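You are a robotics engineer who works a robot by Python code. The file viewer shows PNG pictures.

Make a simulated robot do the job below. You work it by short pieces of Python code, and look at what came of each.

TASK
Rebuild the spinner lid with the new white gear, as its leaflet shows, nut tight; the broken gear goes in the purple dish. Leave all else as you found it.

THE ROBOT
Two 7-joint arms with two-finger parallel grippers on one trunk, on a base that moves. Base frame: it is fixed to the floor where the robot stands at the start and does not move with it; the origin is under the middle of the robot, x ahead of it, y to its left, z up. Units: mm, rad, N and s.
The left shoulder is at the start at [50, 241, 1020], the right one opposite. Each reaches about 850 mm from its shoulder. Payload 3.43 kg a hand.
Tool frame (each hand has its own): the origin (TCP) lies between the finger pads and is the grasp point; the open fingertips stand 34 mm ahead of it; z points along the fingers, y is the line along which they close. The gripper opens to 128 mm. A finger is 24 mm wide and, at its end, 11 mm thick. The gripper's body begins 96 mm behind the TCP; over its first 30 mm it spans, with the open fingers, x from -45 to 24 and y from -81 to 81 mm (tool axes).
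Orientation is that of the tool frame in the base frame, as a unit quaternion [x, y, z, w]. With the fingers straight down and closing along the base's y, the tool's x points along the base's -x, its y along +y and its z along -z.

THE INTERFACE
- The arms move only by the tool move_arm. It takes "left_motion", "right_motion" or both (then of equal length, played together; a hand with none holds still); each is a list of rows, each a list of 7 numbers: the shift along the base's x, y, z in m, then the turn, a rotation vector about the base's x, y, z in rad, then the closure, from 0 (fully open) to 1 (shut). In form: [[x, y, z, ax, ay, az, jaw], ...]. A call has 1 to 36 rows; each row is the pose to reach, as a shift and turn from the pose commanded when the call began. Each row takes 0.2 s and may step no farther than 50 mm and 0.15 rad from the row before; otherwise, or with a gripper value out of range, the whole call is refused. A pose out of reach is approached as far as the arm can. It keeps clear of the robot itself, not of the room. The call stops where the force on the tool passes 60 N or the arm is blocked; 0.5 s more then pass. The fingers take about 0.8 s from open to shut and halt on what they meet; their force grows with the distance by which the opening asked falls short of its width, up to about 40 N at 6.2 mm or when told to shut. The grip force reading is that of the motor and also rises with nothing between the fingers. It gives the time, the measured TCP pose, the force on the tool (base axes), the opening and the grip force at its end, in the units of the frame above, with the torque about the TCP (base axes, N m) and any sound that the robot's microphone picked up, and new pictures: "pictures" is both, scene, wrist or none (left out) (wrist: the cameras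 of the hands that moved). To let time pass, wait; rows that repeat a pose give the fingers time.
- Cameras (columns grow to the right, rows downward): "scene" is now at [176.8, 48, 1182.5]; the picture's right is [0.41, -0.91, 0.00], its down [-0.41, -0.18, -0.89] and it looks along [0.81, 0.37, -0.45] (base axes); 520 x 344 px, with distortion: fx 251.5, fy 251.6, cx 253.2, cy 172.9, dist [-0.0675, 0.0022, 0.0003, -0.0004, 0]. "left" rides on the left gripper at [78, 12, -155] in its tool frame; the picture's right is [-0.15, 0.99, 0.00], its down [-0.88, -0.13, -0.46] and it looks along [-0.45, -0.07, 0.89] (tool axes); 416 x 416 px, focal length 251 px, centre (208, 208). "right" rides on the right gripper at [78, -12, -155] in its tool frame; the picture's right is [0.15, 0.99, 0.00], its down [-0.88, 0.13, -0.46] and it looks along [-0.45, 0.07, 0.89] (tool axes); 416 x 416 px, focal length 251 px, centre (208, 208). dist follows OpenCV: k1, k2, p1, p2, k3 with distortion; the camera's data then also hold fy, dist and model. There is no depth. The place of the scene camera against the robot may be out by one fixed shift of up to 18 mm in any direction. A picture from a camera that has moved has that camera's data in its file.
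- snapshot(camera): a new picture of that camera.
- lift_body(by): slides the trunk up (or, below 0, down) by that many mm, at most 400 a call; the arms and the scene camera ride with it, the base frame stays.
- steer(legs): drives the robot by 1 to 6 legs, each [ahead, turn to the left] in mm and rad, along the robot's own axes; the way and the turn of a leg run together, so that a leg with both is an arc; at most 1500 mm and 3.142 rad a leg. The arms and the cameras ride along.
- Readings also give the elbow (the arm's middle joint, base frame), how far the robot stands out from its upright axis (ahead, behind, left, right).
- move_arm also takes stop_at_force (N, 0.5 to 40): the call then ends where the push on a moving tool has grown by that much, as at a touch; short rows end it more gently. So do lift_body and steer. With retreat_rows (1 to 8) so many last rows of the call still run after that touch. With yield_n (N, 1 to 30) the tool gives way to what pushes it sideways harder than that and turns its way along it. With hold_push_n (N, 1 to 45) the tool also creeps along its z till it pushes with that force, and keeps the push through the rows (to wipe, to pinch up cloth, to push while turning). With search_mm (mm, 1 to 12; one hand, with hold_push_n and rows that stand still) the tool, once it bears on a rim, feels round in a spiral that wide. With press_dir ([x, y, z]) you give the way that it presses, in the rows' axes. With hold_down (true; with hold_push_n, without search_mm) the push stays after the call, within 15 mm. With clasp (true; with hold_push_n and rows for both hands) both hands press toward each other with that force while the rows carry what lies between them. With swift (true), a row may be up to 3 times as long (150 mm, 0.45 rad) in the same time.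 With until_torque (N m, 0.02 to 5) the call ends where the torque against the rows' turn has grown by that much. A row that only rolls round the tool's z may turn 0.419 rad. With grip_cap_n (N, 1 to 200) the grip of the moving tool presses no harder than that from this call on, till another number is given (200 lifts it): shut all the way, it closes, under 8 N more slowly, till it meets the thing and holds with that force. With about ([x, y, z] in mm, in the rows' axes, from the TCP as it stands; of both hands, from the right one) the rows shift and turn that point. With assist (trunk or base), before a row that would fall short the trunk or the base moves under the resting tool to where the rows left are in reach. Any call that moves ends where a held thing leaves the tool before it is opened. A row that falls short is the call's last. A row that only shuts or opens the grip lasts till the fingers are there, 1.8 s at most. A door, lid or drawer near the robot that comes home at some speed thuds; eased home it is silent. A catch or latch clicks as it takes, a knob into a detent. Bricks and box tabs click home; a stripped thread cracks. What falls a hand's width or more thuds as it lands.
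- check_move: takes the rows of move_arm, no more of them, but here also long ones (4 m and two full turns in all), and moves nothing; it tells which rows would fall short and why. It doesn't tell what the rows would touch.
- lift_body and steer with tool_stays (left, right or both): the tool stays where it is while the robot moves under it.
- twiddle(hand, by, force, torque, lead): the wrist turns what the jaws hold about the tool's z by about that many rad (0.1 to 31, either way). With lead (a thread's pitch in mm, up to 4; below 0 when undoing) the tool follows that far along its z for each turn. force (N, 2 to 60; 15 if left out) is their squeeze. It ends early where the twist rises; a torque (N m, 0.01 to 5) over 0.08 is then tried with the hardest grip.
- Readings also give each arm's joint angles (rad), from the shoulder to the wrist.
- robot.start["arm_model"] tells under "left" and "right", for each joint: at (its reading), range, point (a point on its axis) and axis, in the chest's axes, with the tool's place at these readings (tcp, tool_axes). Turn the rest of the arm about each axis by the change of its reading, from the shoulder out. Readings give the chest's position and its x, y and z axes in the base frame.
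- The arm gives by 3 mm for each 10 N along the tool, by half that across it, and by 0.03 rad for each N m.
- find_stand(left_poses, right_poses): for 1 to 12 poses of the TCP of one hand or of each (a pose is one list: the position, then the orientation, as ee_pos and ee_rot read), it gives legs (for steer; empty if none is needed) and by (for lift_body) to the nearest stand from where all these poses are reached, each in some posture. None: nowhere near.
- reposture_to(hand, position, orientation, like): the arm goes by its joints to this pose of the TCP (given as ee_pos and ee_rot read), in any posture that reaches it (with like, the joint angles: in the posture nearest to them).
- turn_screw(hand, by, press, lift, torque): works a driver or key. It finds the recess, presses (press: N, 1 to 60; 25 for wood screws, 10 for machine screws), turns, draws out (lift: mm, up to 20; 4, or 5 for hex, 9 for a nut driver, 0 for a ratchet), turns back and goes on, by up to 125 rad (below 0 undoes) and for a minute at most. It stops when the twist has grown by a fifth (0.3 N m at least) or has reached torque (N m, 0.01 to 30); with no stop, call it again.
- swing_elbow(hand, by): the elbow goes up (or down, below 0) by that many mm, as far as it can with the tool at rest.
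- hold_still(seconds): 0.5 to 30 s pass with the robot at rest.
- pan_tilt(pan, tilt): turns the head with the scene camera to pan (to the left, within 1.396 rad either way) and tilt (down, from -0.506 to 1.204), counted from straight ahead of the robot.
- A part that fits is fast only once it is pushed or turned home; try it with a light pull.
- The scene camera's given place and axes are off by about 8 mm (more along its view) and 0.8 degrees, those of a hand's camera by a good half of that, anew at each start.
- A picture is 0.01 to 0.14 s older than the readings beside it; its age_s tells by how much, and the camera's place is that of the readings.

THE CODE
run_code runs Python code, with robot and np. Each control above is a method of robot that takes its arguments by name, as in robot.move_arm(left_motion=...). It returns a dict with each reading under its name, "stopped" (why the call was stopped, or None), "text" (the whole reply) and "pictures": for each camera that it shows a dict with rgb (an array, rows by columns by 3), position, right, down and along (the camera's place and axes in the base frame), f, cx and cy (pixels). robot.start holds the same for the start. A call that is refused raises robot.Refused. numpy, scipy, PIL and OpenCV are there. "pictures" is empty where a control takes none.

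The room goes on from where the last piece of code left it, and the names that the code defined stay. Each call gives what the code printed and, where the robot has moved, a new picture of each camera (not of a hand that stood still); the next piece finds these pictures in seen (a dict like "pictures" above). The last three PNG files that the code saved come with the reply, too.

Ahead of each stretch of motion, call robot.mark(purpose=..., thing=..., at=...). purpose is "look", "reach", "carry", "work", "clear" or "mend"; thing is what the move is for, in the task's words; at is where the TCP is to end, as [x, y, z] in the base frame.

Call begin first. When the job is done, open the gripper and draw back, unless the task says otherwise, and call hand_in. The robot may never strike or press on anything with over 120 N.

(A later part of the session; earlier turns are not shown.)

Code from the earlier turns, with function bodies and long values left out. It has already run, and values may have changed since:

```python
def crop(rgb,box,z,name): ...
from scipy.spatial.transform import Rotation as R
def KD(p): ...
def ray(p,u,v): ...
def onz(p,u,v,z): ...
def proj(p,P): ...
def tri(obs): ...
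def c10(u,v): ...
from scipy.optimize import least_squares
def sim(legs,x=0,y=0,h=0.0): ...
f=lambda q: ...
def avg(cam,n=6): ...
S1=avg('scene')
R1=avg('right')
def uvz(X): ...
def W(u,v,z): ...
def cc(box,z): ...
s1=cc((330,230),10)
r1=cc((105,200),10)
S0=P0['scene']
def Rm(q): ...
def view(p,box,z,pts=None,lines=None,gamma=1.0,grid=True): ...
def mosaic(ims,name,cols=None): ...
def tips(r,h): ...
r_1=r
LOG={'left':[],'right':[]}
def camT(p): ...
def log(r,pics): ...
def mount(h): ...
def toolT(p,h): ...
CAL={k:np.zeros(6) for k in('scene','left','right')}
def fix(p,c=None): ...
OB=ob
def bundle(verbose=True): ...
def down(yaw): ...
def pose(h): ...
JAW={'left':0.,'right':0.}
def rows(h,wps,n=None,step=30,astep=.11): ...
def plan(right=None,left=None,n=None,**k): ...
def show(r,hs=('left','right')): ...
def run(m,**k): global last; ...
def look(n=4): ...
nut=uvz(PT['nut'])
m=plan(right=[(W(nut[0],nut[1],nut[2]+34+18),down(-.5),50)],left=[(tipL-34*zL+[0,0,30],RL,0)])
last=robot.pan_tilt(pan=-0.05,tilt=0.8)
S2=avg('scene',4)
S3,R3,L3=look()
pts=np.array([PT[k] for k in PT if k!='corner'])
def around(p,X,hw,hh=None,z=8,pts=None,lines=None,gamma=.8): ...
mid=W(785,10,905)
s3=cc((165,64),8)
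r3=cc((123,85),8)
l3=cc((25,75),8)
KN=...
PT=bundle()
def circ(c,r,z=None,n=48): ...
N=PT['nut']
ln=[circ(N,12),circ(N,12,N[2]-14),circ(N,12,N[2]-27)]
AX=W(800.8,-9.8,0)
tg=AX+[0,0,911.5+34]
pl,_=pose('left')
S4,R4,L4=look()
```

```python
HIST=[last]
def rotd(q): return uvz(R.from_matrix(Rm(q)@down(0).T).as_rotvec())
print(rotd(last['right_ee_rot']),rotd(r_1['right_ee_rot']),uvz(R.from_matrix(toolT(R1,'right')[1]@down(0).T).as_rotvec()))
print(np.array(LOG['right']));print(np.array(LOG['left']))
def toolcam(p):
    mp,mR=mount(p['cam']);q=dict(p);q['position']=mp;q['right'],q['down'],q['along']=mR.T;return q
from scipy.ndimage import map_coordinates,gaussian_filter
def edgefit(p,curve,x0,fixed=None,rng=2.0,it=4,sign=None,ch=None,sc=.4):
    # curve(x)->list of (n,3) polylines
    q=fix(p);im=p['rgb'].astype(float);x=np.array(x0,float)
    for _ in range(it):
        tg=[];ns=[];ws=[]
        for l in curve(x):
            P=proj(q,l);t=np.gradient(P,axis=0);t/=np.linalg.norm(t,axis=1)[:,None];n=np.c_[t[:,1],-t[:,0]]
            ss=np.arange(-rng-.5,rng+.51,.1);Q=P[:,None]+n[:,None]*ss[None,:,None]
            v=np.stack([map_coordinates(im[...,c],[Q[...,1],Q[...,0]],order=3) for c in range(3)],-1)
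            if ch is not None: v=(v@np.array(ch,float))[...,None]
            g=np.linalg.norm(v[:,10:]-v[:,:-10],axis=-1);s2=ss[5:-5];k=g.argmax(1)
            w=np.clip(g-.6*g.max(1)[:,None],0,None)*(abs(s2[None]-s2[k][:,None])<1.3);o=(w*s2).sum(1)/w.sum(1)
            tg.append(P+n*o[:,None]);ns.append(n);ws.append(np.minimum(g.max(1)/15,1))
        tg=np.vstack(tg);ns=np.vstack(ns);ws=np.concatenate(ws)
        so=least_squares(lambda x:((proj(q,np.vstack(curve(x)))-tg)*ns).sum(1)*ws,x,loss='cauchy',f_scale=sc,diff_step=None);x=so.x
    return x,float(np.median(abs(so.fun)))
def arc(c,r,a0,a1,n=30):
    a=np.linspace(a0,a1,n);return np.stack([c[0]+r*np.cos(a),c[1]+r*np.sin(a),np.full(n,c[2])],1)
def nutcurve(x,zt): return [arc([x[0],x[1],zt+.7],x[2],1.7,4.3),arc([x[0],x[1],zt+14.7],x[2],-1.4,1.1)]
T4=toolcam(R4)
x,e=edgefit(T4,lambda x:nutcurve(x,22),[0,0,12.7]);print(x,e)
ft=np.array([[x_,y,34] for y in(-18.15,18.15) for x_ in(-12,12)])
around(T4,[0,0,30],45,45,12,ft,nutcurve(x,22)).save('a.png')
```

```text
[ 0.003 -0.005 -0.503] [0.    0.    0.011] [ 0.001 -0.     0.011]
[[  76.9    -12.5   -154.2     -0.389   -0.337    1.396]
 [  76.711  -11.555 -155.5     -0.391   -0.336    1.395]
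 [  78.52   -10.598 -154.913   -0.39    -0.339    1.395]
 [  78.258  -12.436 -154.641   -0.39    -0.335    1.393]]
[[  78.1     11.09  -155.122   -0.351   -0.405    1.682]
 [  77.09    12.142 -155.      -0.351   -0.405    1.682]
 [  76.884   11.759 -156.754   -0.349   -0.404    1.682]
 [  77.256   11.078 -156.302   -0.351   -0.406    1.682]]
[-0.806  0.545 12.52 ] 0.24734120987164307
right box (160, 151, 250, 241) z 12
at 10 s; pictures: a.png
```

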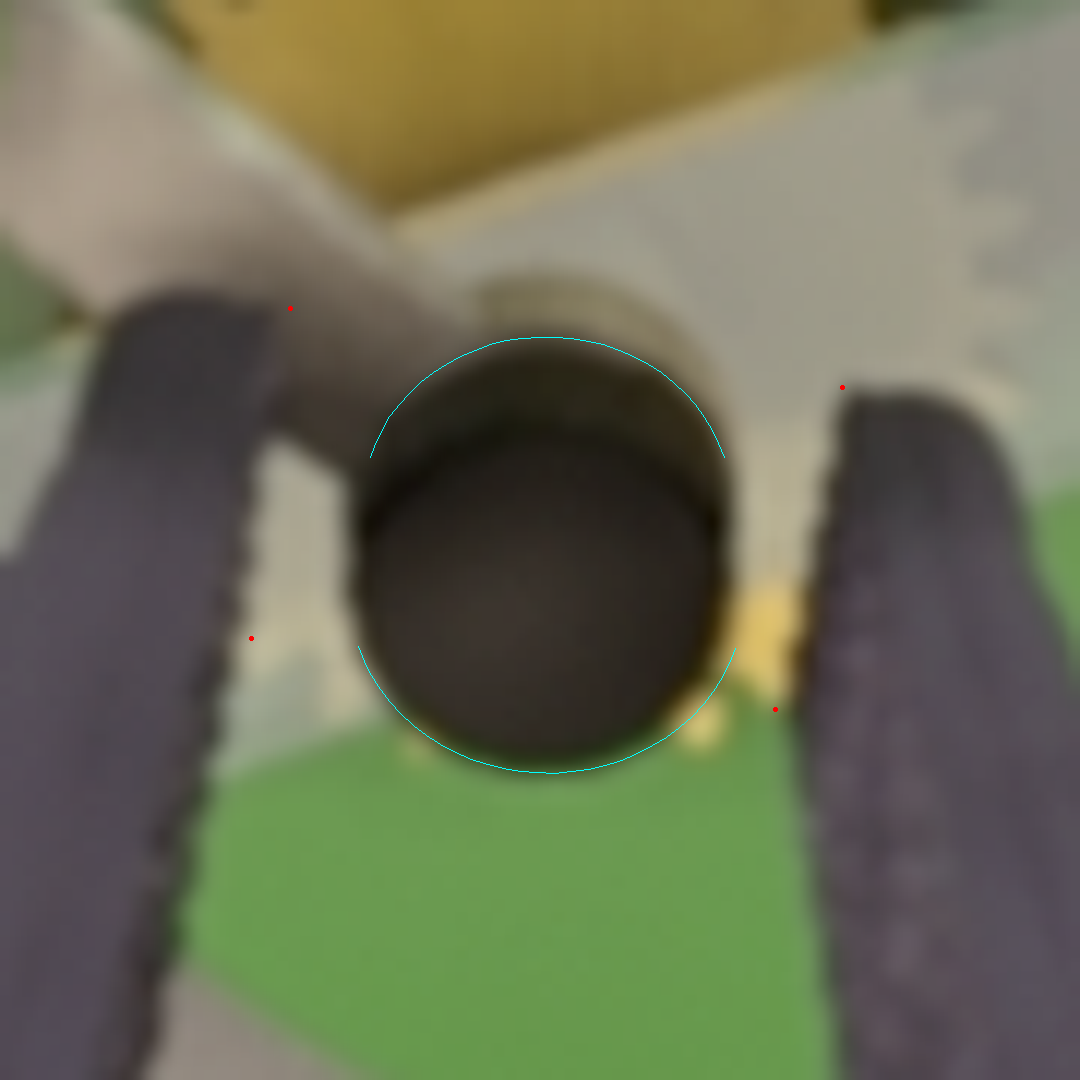

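```python
pts=np.array([PT[k] for k in PT if k!='corner'])
around(R4,mid,105,70,7.5,pts).save('a.png');around(L4,mid,95,75,8,np.vstack([pts,tips(last,'right')])).save('b.png')
around(S4,mid,95,70,8,np.vstack([pts,tips(last,'right')])).save('c.png')
```

```text
right box (117, 97, 327, 237) z 7.5
left box (2, 77, 192, 227) z 8
scene box (165, 63, 355, 203) z 8
at 10 s; pictures: a.png, b.png, c.png
```

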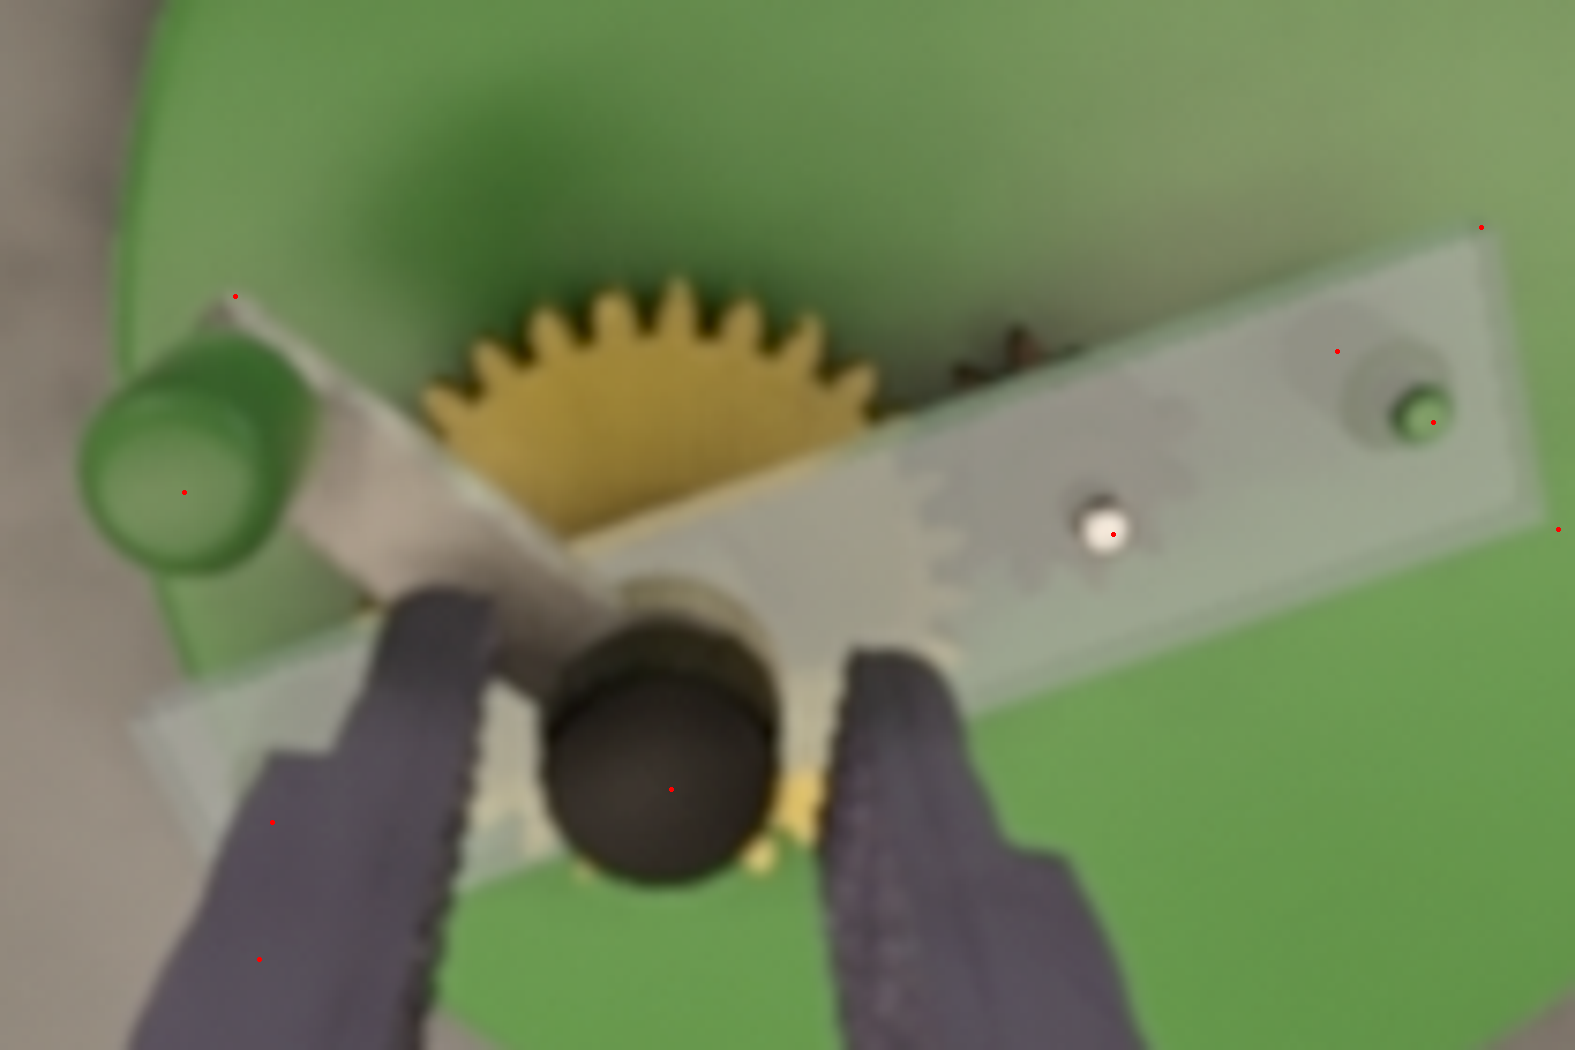

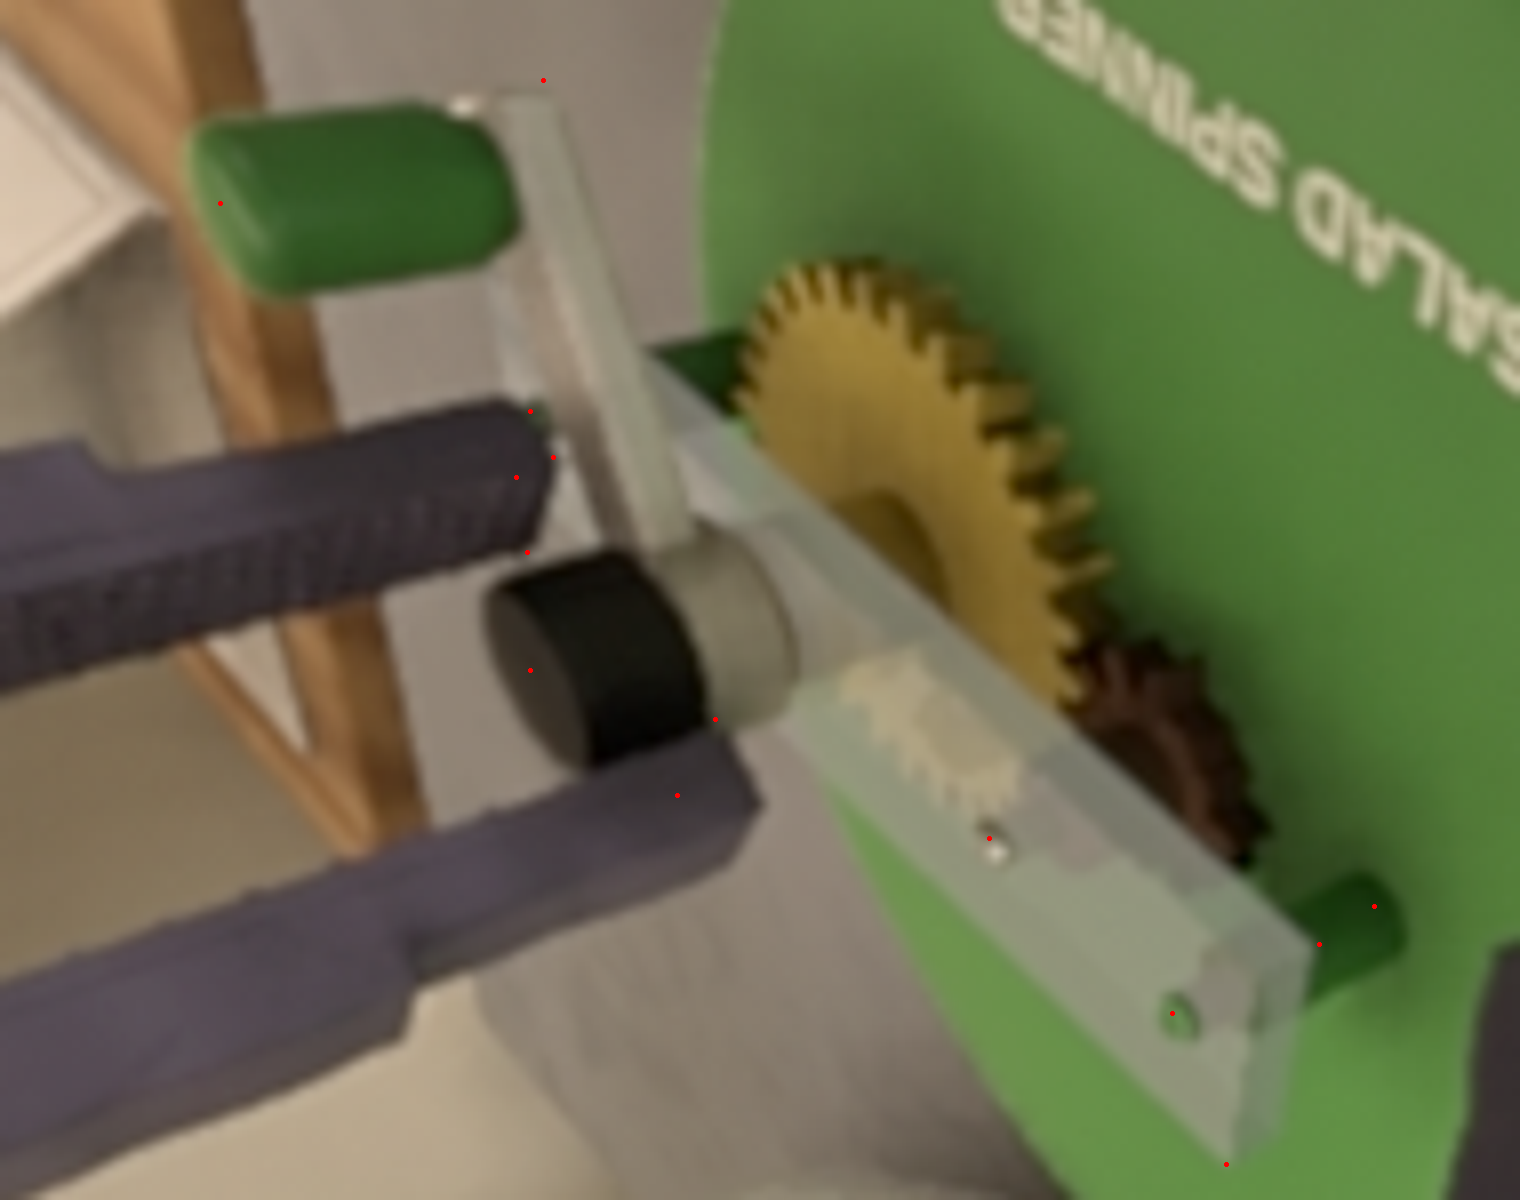

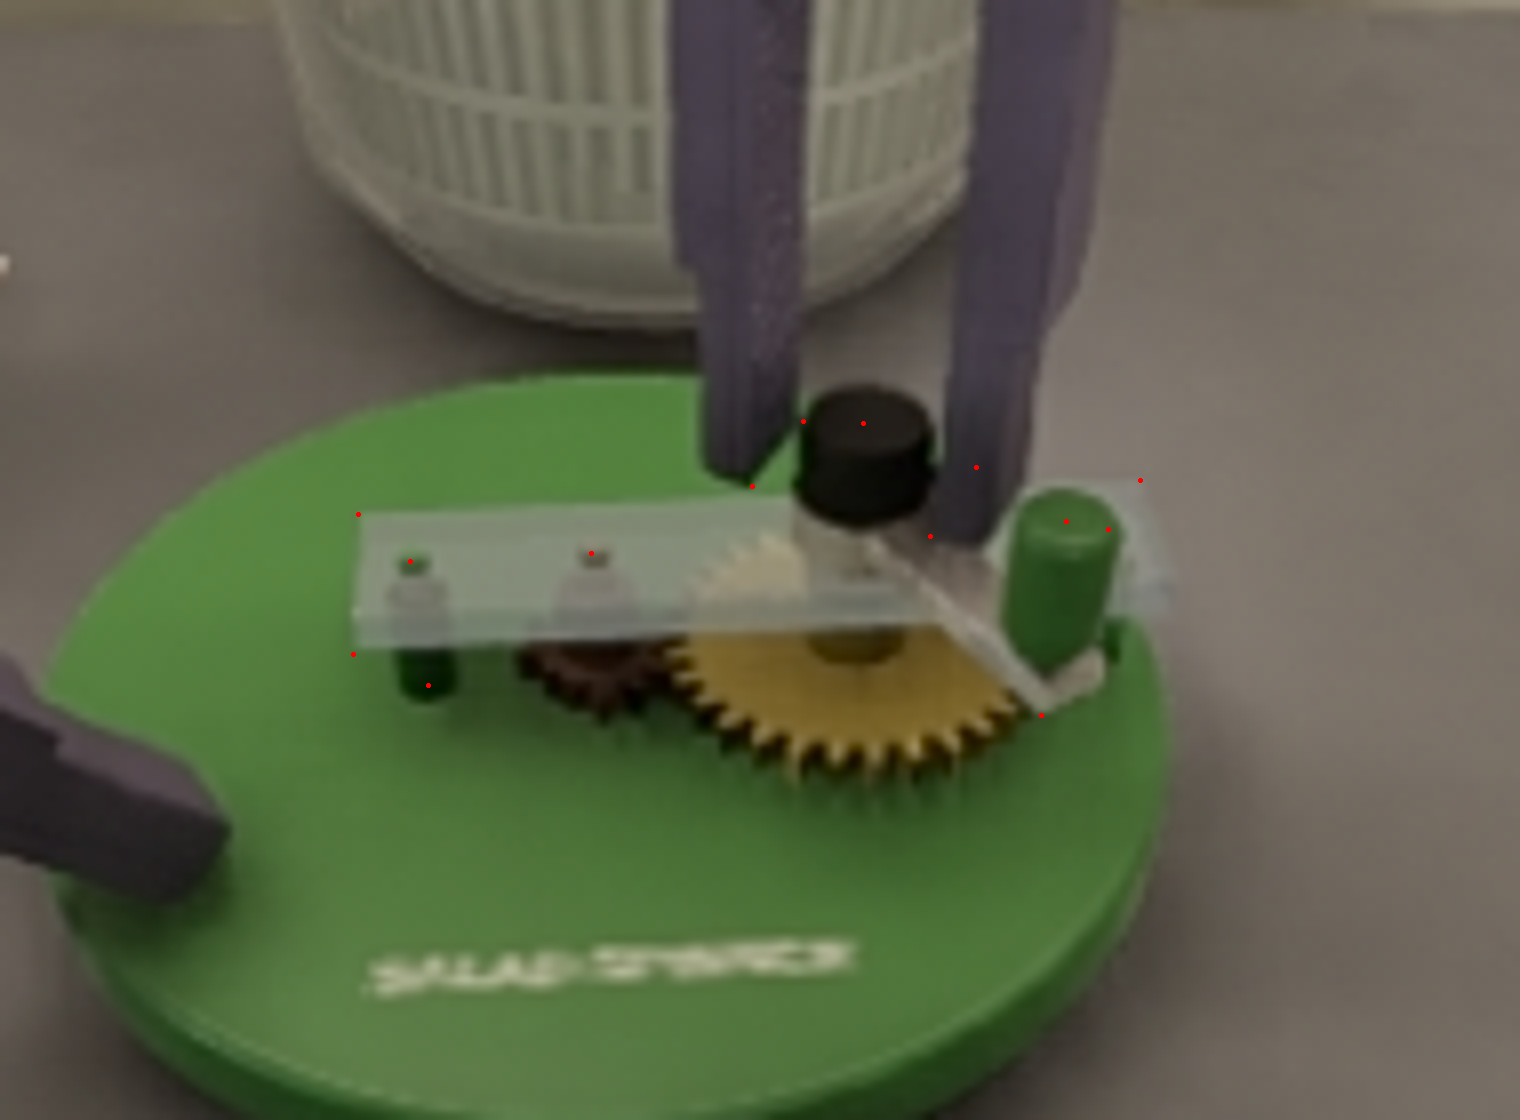

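```python
def rel(du=0,dv=0,dz=0,ru=0,rv=0,rz=0,w=None,h='right'):
    return [*(W(du,dv,dz)/1000),*W(ru,rv,rz),JAW[h] if w is None else 1-w/128]
robot.mark(purpose='work',thing='nut',at=(AX+[0,0,946]).tolist())
run({'right_motion':[rel(.9,0,-.7,-.002,.003,0,0)]*3+[rel(.9,0,-.7,-.002,.003,a,0) for a in(.08,.2,.33,.45)]},until_torque=1.2)
S5,R5,L5=look()
around(R5,mid,105,70,7.5,pts).save('a.png');around(L5,mid,95,75,8,np.vstack([pts,tips(last,'right')])).save('b.png')
```

```text
stopped: None {'left_still pressing with': 14, "right joints allow a turn about the tool's z of": [5.411, -0.873]}
left [740.5 141.5 897.3] F [-2.1  1.6 12.6] M [-0.12  0.02  0.06] w 0.0 g 28.1 [-0.567, 2.431, 0.555, 2.157, -0.794, 0.358, -1.904] elb [ 486.  476. 1212.]
right [800.  -10.8 946.6] F [-0.7 -1.9  0.2] M [ 0.03  0.09 -0.06] w 25.0 g 39.8 [1.908, 0.248, -1.56, 1.262, -1.286, 1.752, -2.037] elb [ 636. -260. 1122.]
right tcp [800.61 -10.47 948.04] tip [800.77 -10.32 914.04] rot [ 0.004 -0.005 -0.051]
left tcp [740.85 141.12 897.31] tip [752.11 121.89 871.63] rot [-0.697 -0.191  0.502]
right box (126, 103, 336, 243) z 7.5
left box (1, 77, 191, 227) z 8
at 12 s; pictures: scene, right, a.png, b.png
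```

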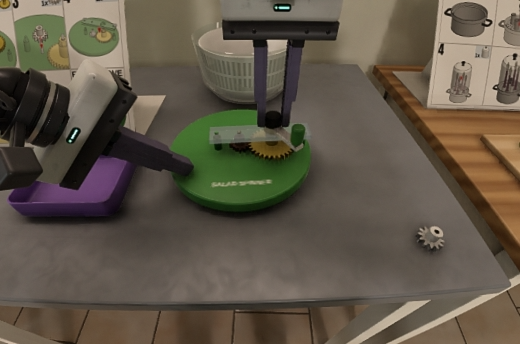

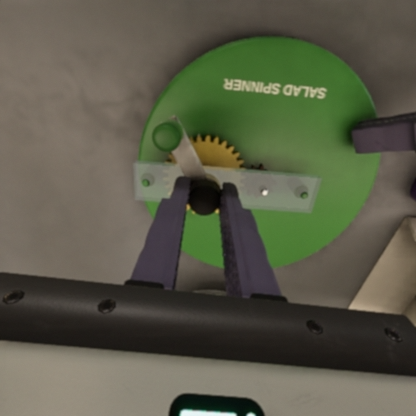

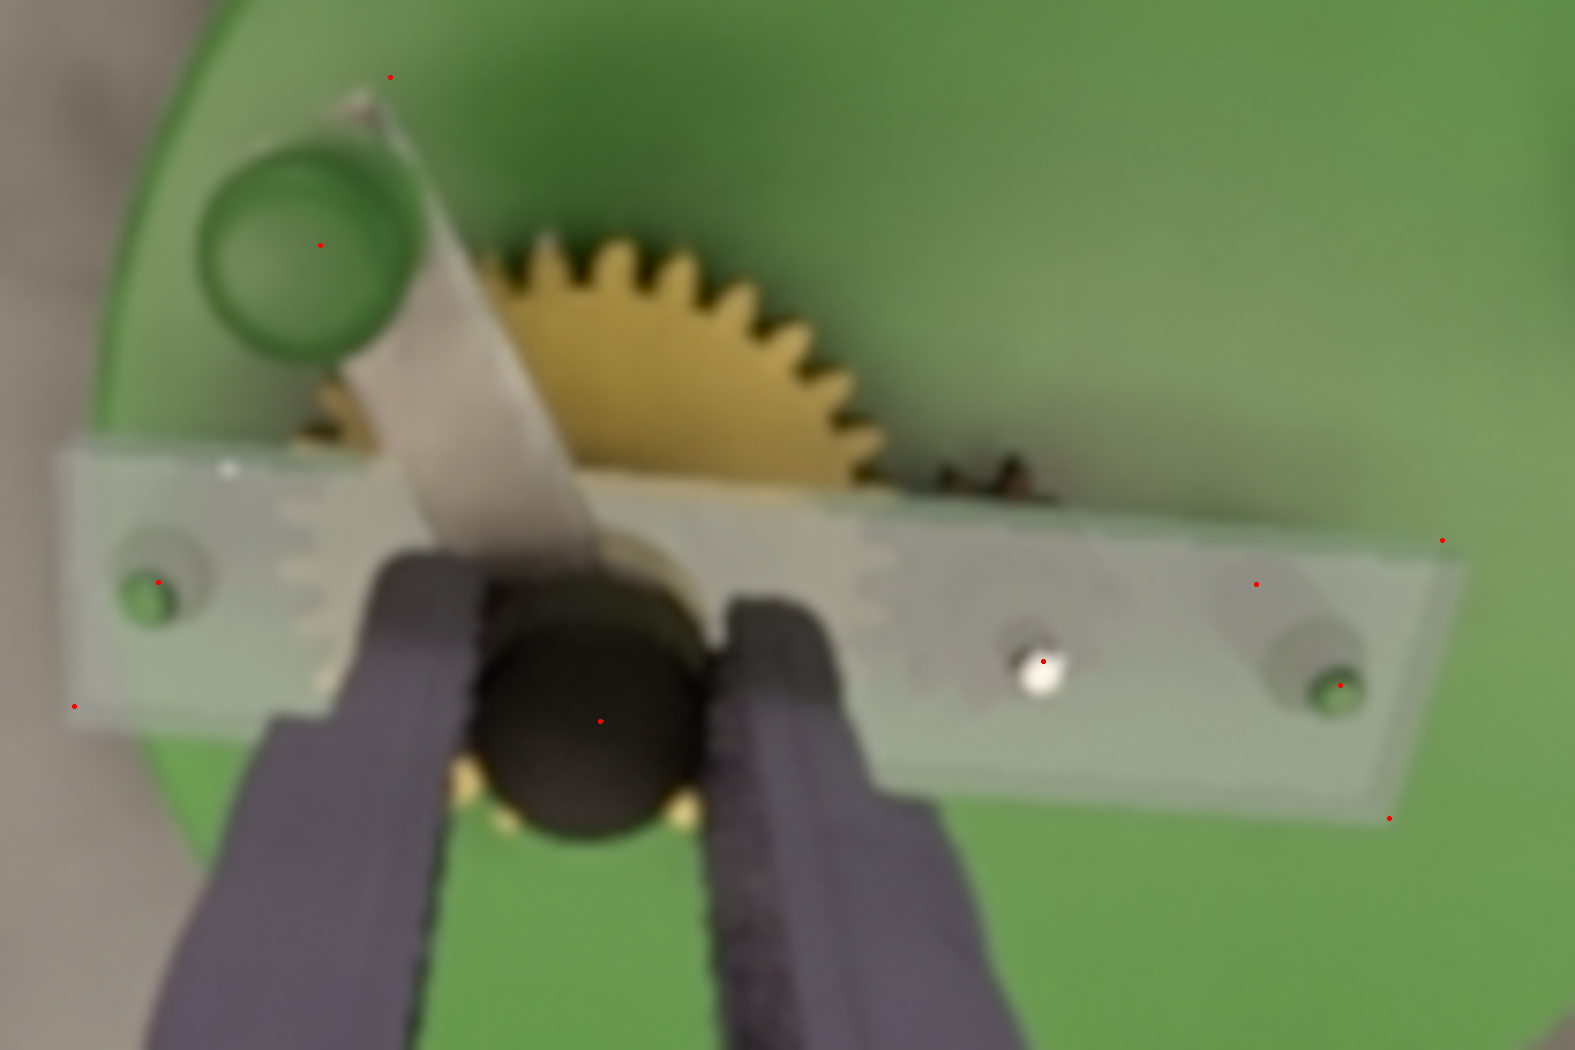

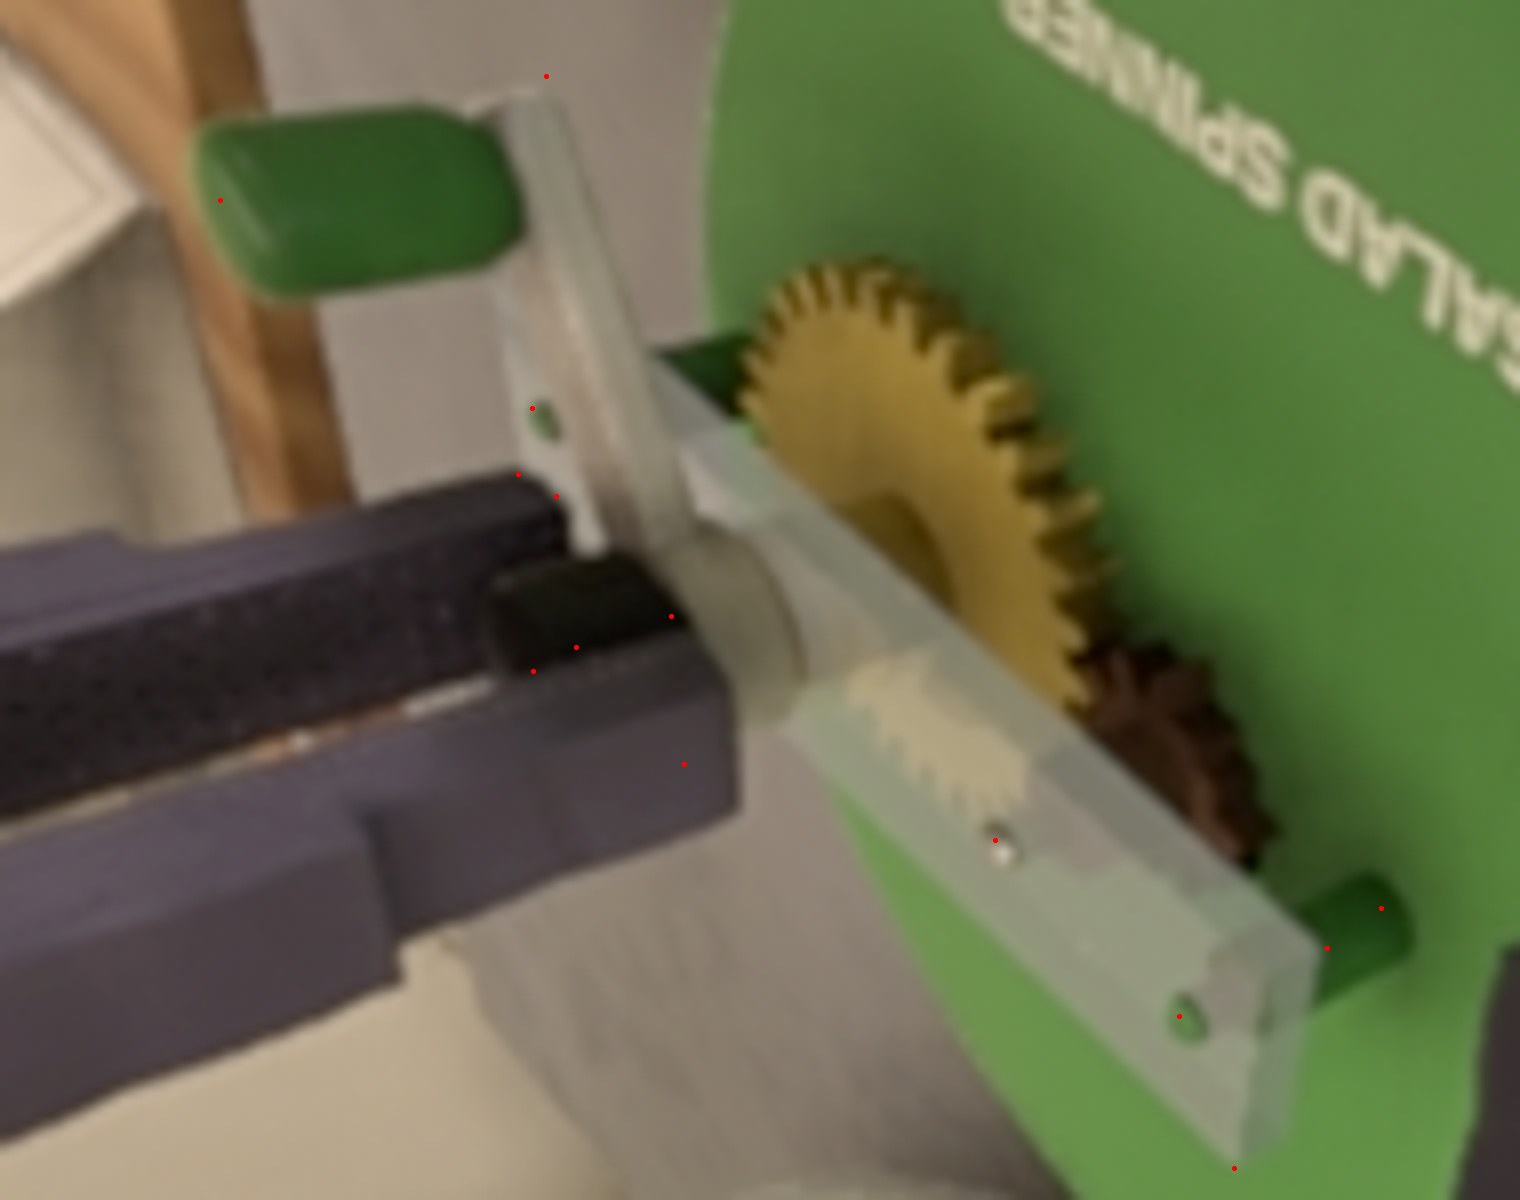

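```python
HIST.append(last)
robot.mark(purpose='work',thing='nut',at=(AX+[0,0,948]).tolist())
last=robot.twiddle(hand='right',by=-6.28,force=20,lead=-1.25);show(last);HIST.append(last)
S6,R6,L6=look()
mosaic([around(p_,N-[0,0,12],32,32,10,None,ln) for p_ in(S6,R6,L6,L4)],'a.png',2)
```

```text
stopped: None {'left_mean force': [-2.68, 1.15, 13.21], 'left_still pressing with': 14, 'right_mean force': [0.17, -0.35, 0.22], 'fingers rolled': -6.283, 'strokes': 3}
left [740.5 142.1 897.3] F [-2.   1.4 13.3] M [-0.13 -0.01 -0.03] w 0.0 g 27.4 [-0.571, 2.426, 0.559, 2.155, -0.796, 0.361, -1.908] elb [ 488.  476. 1214.]
right [803.8 -12.1 947.4] F [-0.2  0.9  0.2] M [ 0.01 -0.03 -0.05] w 39.1 g 0.1 [1.84, 0.237, -1.452, 1.243, -1.379, 1.822, -2.033] elb [ 644. -250. 1102.]
right tcp [804.   -11.85 947.94] tip [804.1  -11.82 913.94] rot [ 0.001 -0.003 -0.053]
left tcp [740.26 141.28 897.48] tip [751.42 122.04 871.76] rot [-0.696 -0.189  0.499]
scene box (240, 90, 304, 154) z 10
right box (176, 157, 240, 221) z 10
left box (47, 126, 111, 190) z 10
left box (48, 125, 112, 189) z 10
at 30 s; pictures: scene, right, a.png
```

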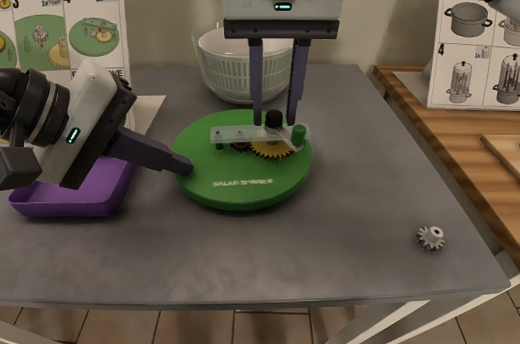

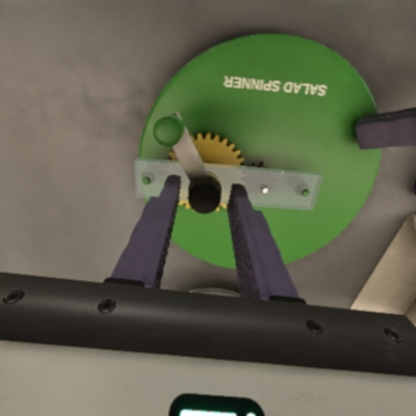

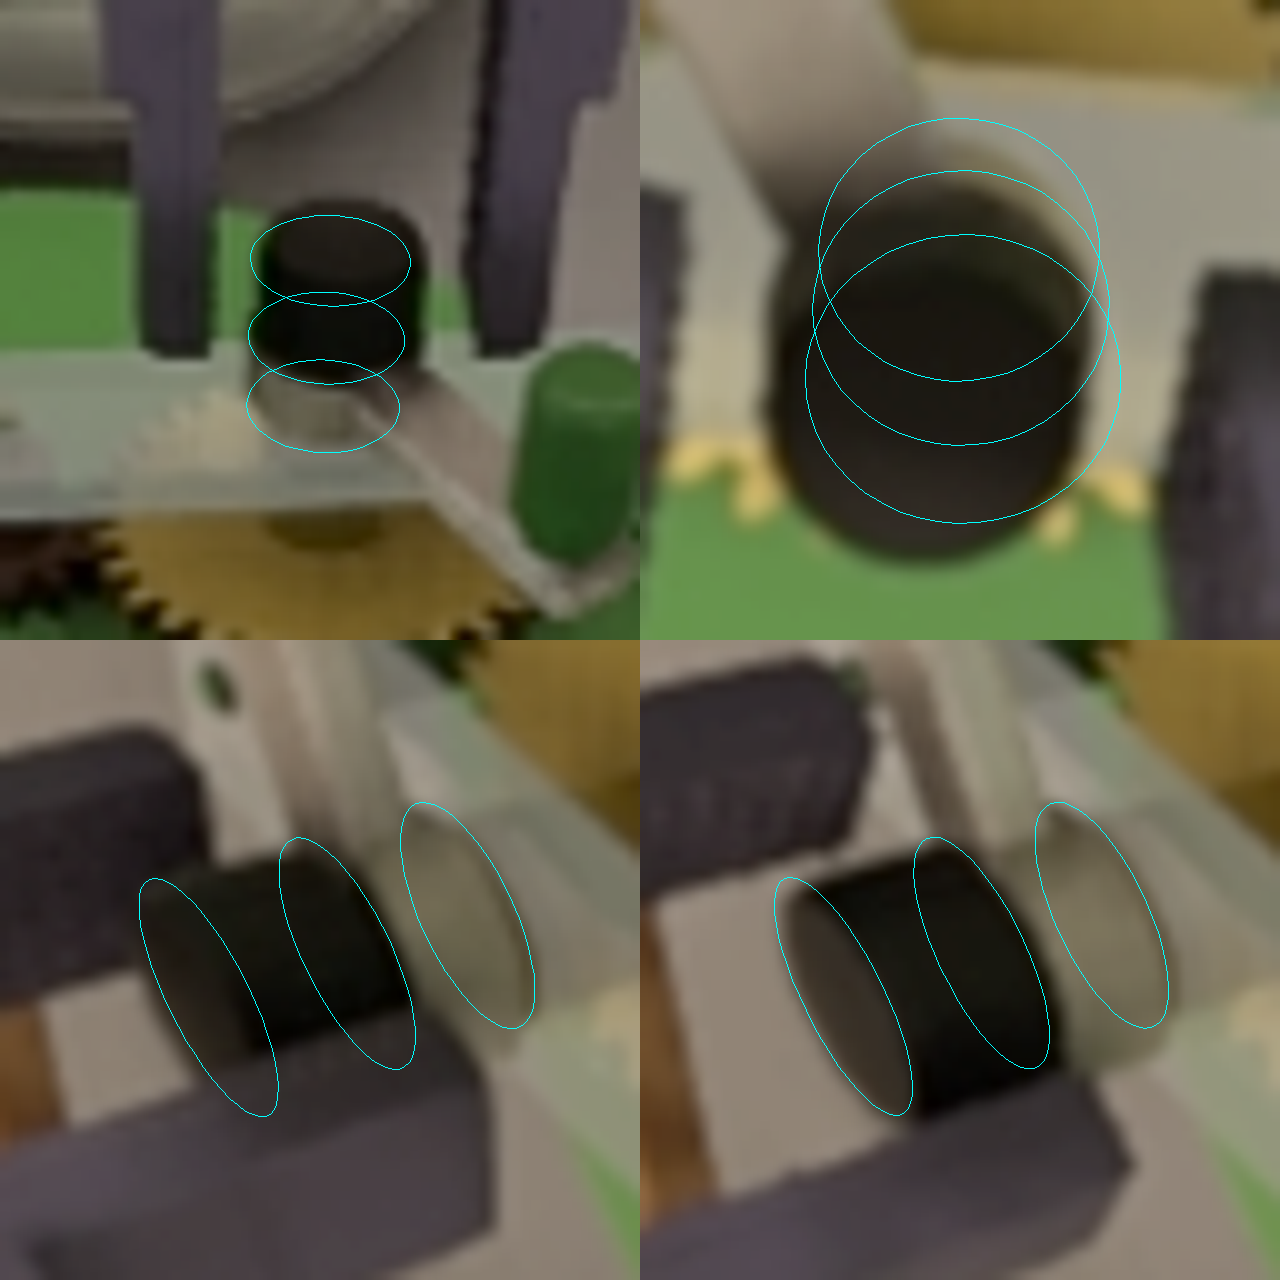

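```python
robot.mark(purpose='work',thing='nut',at=(W(804,-12,952)).tolist())
last=robot.twiddle(hand='right',by=-18.8,force=15,lead=-1.25);show(last);HIST.append(last)
S7,R7,L7=look()
mosaic([around(p_,N-[0,0,8],32,32,10,None,ln) for p_ in(S7,R7,L7,L4)],'a.png',2)
```

```text
stopped: None {'left_mean force': [-5.27, 2.01, 12.78], 'left_still pressing with': 14, 'right_mean force': [1.63, -1.28, -0.16], 'fingers rolled': -18.797, 'strokes': 7}
left [739.4 141.3 894.3] F [-4.7  3.1 14.4] M [-0.05 -0.14  0.01] w 0.0 g 27.7 [-0.572, 2.435, 0.546, 2.162, -0.812, 0.342, -1.901] elb [ 487.  474. 1216.]
right [830.1 -14.3 954.9] F [0.1 0.1 0.5] M [-0.01 -0.01  0.02] w 39.8 g 0.0 [1.888, 0.178, -1.531, 1.098, -1.365, 1.805, -2.082] elb [ 646. -235. 1120.]
right tcp [828.83 -13.88 955.2 ] tip [829.54 -14.79 921.21] rot [-0.026 -0.022 -0.102]
left tcp [739.84 141.75 893.41] tip [751.14 122.64 867.66] rot [-0.693 -0.195  0.498]
scene box (240, 88, 304, 152) z 10
right box (181, 125, 245, 189) z 10
left box (39, 128, 103, 192) z 10
left box (44, 126, 108, 190) z 10
at 92 s; pictures: scene, right, left, a.png
```

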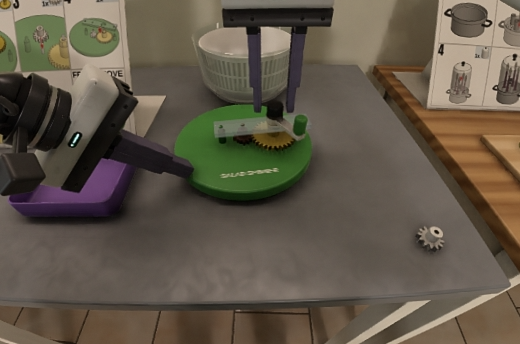

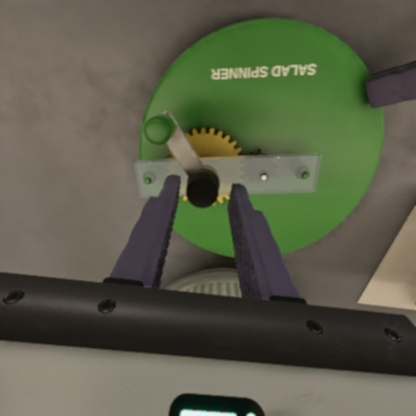

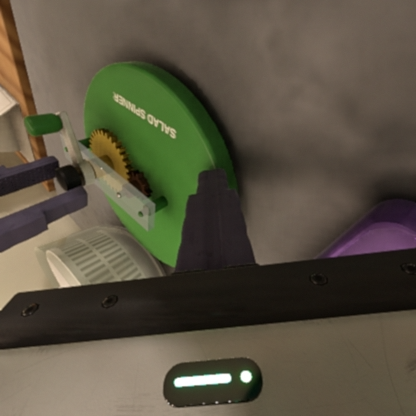

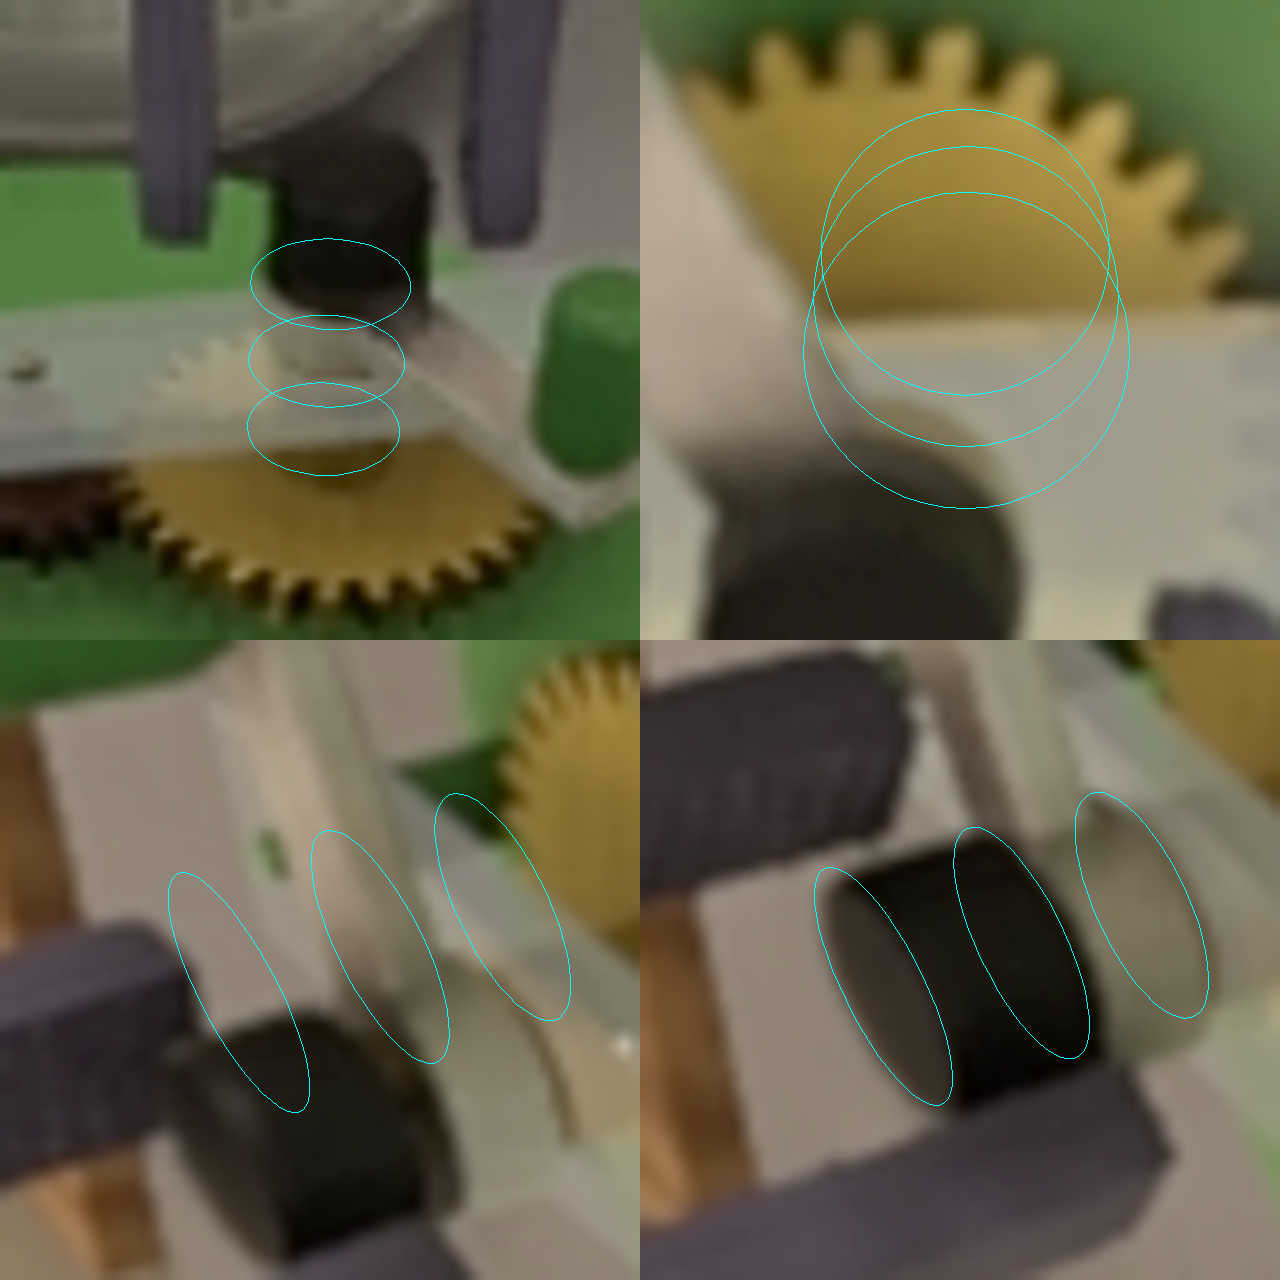

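```python
r4=cc((117,97),7.5);l4=cc((2,77),8);s4=cc((165,63),8);r5=cc((126,103),7.5);l5=cc((1,77),8)
OB['nut']+=[(R4,*r4(658,779)),(L4,*l4(537,680)),(R5,*r5(588,734))]
OB['knob']+=[(R4,*r4(174,486)),(L4,*l4(225,207)),(R5,*r5(305,260))]
OB['pinL']+=[(R4,*r4(1426,413)),(L4,*l4(1174,1017)),(R5,*r5(1340,694)),(L5,*l5(1183,1020))]
OB['pinC']+=[(R4,*r4(1104,529)),(L4,*l4(990,845)),(R5,*r5(1041,673)),(L5,*l5(997,846))]
OB['pinR']+=[(R5,*r5(144,602)),(L5,*l5(540,420))]
OB['brBL']+=[(R4,*r4(1552,519)),(L4,*l4(1228,1170)),(R5,*r5(1391,828))]
OB['brFLb']=[o for o in OB['brFLb'] if o[0] is not R3]+[(L4,*l4(1324,942))]
OB.pop('corner',None)
KN+=[(R4,*r4(497,600),R4,(12,-18.15,34)),(R4,*r4(847,648),R4,(12,18.15,34)),(R5,*r5(727,597),R5,(12,12.5,34)),
(L3,*l3(313,446),R3,(12,-25,34)),(L3,*l3(293,540),R3,(-12,-25,34)),(L3,*l3(553,817),R3,(12,25,34)),
(L4,*l4(557,457),R4,(12,-18.15,34)),(L4,*l4(536,553),R4,(-12,-18.15,34)),(L4,*l4(722,725),R4,(12,18.15,34)),
(S3,*s3(980,404),R3,(12,-25,34)),(S3,*s3(712,340),R3,(12,25,34)),(S4,*s4(748,489),R4,(12,18.15,34))]
GEO=np.array([.7,0.])
def fix(p,c=None,e=None):
    c=CAL[p['cam']] if c is None else c
    cp,cR=camT(p);q=dict(p);e=p.get('e') if e is None else e
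    if e is not None: cp=cp+e[:3];cR=R.from_rotvec(e[3:]).as_matrix()@cR
    q['position']=cp+cR@c[:3];A=cR@R.from_rotvec(c[3:]).as_matrix()
    q['right'],q['down'],q['along']=A.T;return q
MOUNT={h:mount(h) for h in('left','right')};print(MOUNT)
def mount(h): return MOUNT[h]
def toolT(p,h=None,e=None):
    h=h or p['cam'];cp,cR=camT(p);e=p.get('e') if e is None else e
    if e is not None: cp=cp+e[:3];cR=R.from_rotvec(e[3:]).as_matrix()@cR
    mp,mR=mount(h);TR=cR@mR.T;return cp-TR@mp,TR
def toolcam(p):
    mp,mR=mount(p['cam']);q=dict(p);q['position']=mp;q['right'],q['down'],q['along']=mR.T;q['e']=None;return q
def bundle(verbose=True):
    names=[k for k in OB if len(OB[k])>1];cams=list(CAL)
    pics={}
    for n in names:
        for p,_,_ in OB[n]: pics[id(p)]=p
    for p,u,v,hp,t in KN: pics[id(p)]=p;pics[id(hp)]=hp
    ids=list(pics);o1=20;o2=o1+6*len(ids)
    def res(x):
        c={k:x[6*i:6*i+6] for i,k in enumerate(cams)};g=x[18:20];E=dict(zip(ids,x[o1:o2].reshape(-1,6)));X=x[o2:].reshape(-1,3);out=[]
        F={i:fix(p,c[p['cam']],E[i]) for i,p in pics.items()}
        for p,u,v,hp,t in KN:
            Tp,TR=toolT(hp,None,E[id(hp)]);t=np.array(t,float);t[1]+=np.sign(t[1])*g[0];t[0]+=np.sign(t[0])*g[1]
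            out+=list((proj(F[id(p)],Tp+TR@t)-[u,v])/.4)
        for n,P in zip(names,X):
            for p,u,v in OB[n]: out+=list((proj(F[id(p)],P)-[u,v])/.3)
        for k in cams: out+=list(c[k][:3]/(10 if k=='scene' else 4))+list(c[k][3:]/(.014 if k=='scene' else .008))
        for i in ids: out+=list(E[i][:3]/.5)+list(E[i][3:]/.001)
        return np.r_[out,g/1.]
    x0=np.r_[np.concatenate([CAL[k] for k in cams]),GEO,np.zeros(6*len(ids)),np.concatenate([tri([(fix(p),u,v) for p,u,v in OB[n]])[0] for n in names])]
    sc6=[1,1,1,.003,.003,.003]
    sol=least_squares(res,x0,loss='soft_l1',max_nfev=15,x_scale=np.r_[np.tile(sc6,3),1,1,np.tile(sc6,len(ids)),np.ones(len(x0)-o2)])
    sd=np.sqrt(np.diag(np.linalg.inv(sol.jac.T@sol.jac)))
    for i,k in enumerate(cams): CAL[k]=sol.x[6*i:6*i+6];print(k,CAL[k],sd[6*i:6*i+6])
    GEO[:]=sol.x[18:20];print('geo',GEO)
    for i,e in zip(ids,sol.x[o1:o2].reshape(-1,6)): pics[i]['e']=e;print(pics[i]['cam'],uvz(e[:3]).round(2),e[3:].round(4))
    PT={n:sol.x[o2+3*i:o2+3+3*i] for i,n in enumerate(names)}
    print('known res',(sol.fun[:2*len(KN)]*.4).round(1))
    for i,n in enumerate(names): print(n,uvz(PT[n]).round(2),sd[o2+3*i:o2+3+3*i].round(1),[tuple((proj(fix(p),PT[n])-[u,v]).round(1).tolist()) for p,u,v in OB[n]] if verbose else '')
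    return PT
PT=bundle()
mid7=W(815,5,905)
around(R7,mid7,105,70,7.5).save('a.png');around(L7,mid7,90,75,8).save('b.png');around(S7,mid7-[0,0,30],95,70,8).save('c.png')
```

```text
{'left': (array([  77.349,   11.458, -155.543]), array([[-0.146, -0.88 , -0.451],
       [ 0.989, -0.13 , -0.066],
       [-0.   , -0.456,  0.89 ]])), 'right': (array([  77.603,  -11.649, -155.348]), array([[ 0.147, -0.88 , -0.451],
       [ 0.989,  0.13 ,  0.067],
       [ 0.   , -0.456,  0.89 ]]))}
scene [-3.196 -4.86  15.687 -0.012  0.006  0.019] [1.101 1.307 0.89  0.003 0.003 0.002]
left [-4.99   2.899  2.053 -0.001  0.004 -0.001] [1.04  0.957 0.668 0.005 0.004 0.002]
right [ 1.483 -3.901  0.933  0.002  0.009 -0.001] [0.752 0.713 0.642 0.003 0.003 0.002]
geo [ 0.599 -0.353]
scene [0.38 0.43 0.43] [ 0.001 -0.     0.   ]
right [-0.39  0.29  0.13] [0.    0.    0.001]
scene [-0.55  0.01 -0.1 ] [-0.     0.001  0.   ]
right [ 0.04 -0.27 -0.02] [-0.  0.  0.]
left [ 0.54 -0.14 -0.05] [ 0. -0.  0.]
right [0.68 0.25 0.55] [ 0.    -0.001 -0.   ]
left [ 0.09 -0.26  0.01] [-0. -0. -0.]
right [-0.68  0.36 -1.59] [-0.  0. -0.]
left [-0.18 -0.12  0.24] [-0.    -0.    -0.001]
left [ 0.   -0.2  -0.41] [-0.  0. -0.]
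scene [-0.07 -0.07 -0.09] [-0.  0. -0.]
known res [-0.1  0.  -0.1  0.1 -0.1 -0.1 -0.1 -0.2 -0.  -0.1 -0.2  0.2  0.1  0.   0.3 -0.1 -0.  -0.1 -0.3  0.3 -0.2 -0.7 -0.5  0.  -0.6  0.   0.3 -0.1  0.4
  0.2 -0.7  0.4 -0.2 -0.4  0.1 -0.1  0.1 -0.3  0.2  0.  -0.3  0.2 -0.4 -0.3  0.3  0.2 -0.3 -0.3  0.4  0.3 -0.3 -0.3  0.1 -0.4  0.1  0.1]
nut [801.1   -9.94 924.47] [0.5 0.3 0.5] [(0.2, 0.2), (0.2, -0.2), (-0.1, 0.1), (-0.1, 0.5), (0.1, -0.2), (0.5, 0.4), (-0.2, -0.6), (0.2, 0.0)]
knob [753.71 -38.57 935.31] [0.5 0.4 0.5] [(0.1, -0.0), (-0.0, -0.2), (0.1, 0.1), (-0.2, 0.2), (-0.1, 0.2), (0.0, -0.1), (0.0, 0.2), (0.1, -0.1)]
pinL [800.43  78.5  897.51] [0.5 0.3 0.5] [(0.1, 0.2), (0.3, 0.1), (-0.1, 0.0), (-0.0, -0.2), (0.0, 0.1), (-0.2, 0.0), (0.0, 0.0), (-0.1, 0.1), (-0.1, 0.1)]
pinC [801.24  42.84 896.99] [0.5 0.3 0.5] [(0.0, -0.0), (0.2, 0.3), (0.0, -0.2), (0.0, 0.1), (-0.0, -0.1), (0.2, -0.1), (0.0, -0.2), (-0.2, -0.1), (0.1, 0.0)]
pinR [802.29 -60.85 896.89] [0.7 0.5 0.7] [(-0.3, 0.5), (0.2, 0.2), (0.1, -0.2), (-0.1, -0.3)]
brBR [818.57 -70.5  896.37] [1.  0.5 0.8] [(0.2, -0.2), (0.2, -0.1), (0.1, 0.1), (0.0, 0.1)]
brBL [817.7   90.04 896.87] [0.5 0.3 0.5] [(-0.3, -0.2), (0.7, 0.0), (-0.1, -0.2), (-0.0, -0.7), (-0.1, 0.1), (0.1, -0.2), (-0.1, 0.1)]
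brFLb [784.35  89.7  887.19] [0.7 0.3 0.6] [(0.1, 0.7), (0.1, 0.0), (0.0, -0.1), (-0.2, 0.2)]
armEb [743.85 -36.18 900.41] [0.5 0.4 0.6] [(0.5, 0.0), (-0.1, -0.1), (0.1, -0.1), (-0.1, 0.2), (-0.3, -0.3)]
postLb [800.23  78.49 865.36] [1.1 0.4 1. ] [(-0.0, 0.3), (-0.1, 0.1)]
right box (124, 100, 334, 240) z 7.5
left box (2, 101, 182, 251) z 8
scene box (167, 67, 357, 207) z 8
at 92 s; pictures: a.png, b.png, c.png
```

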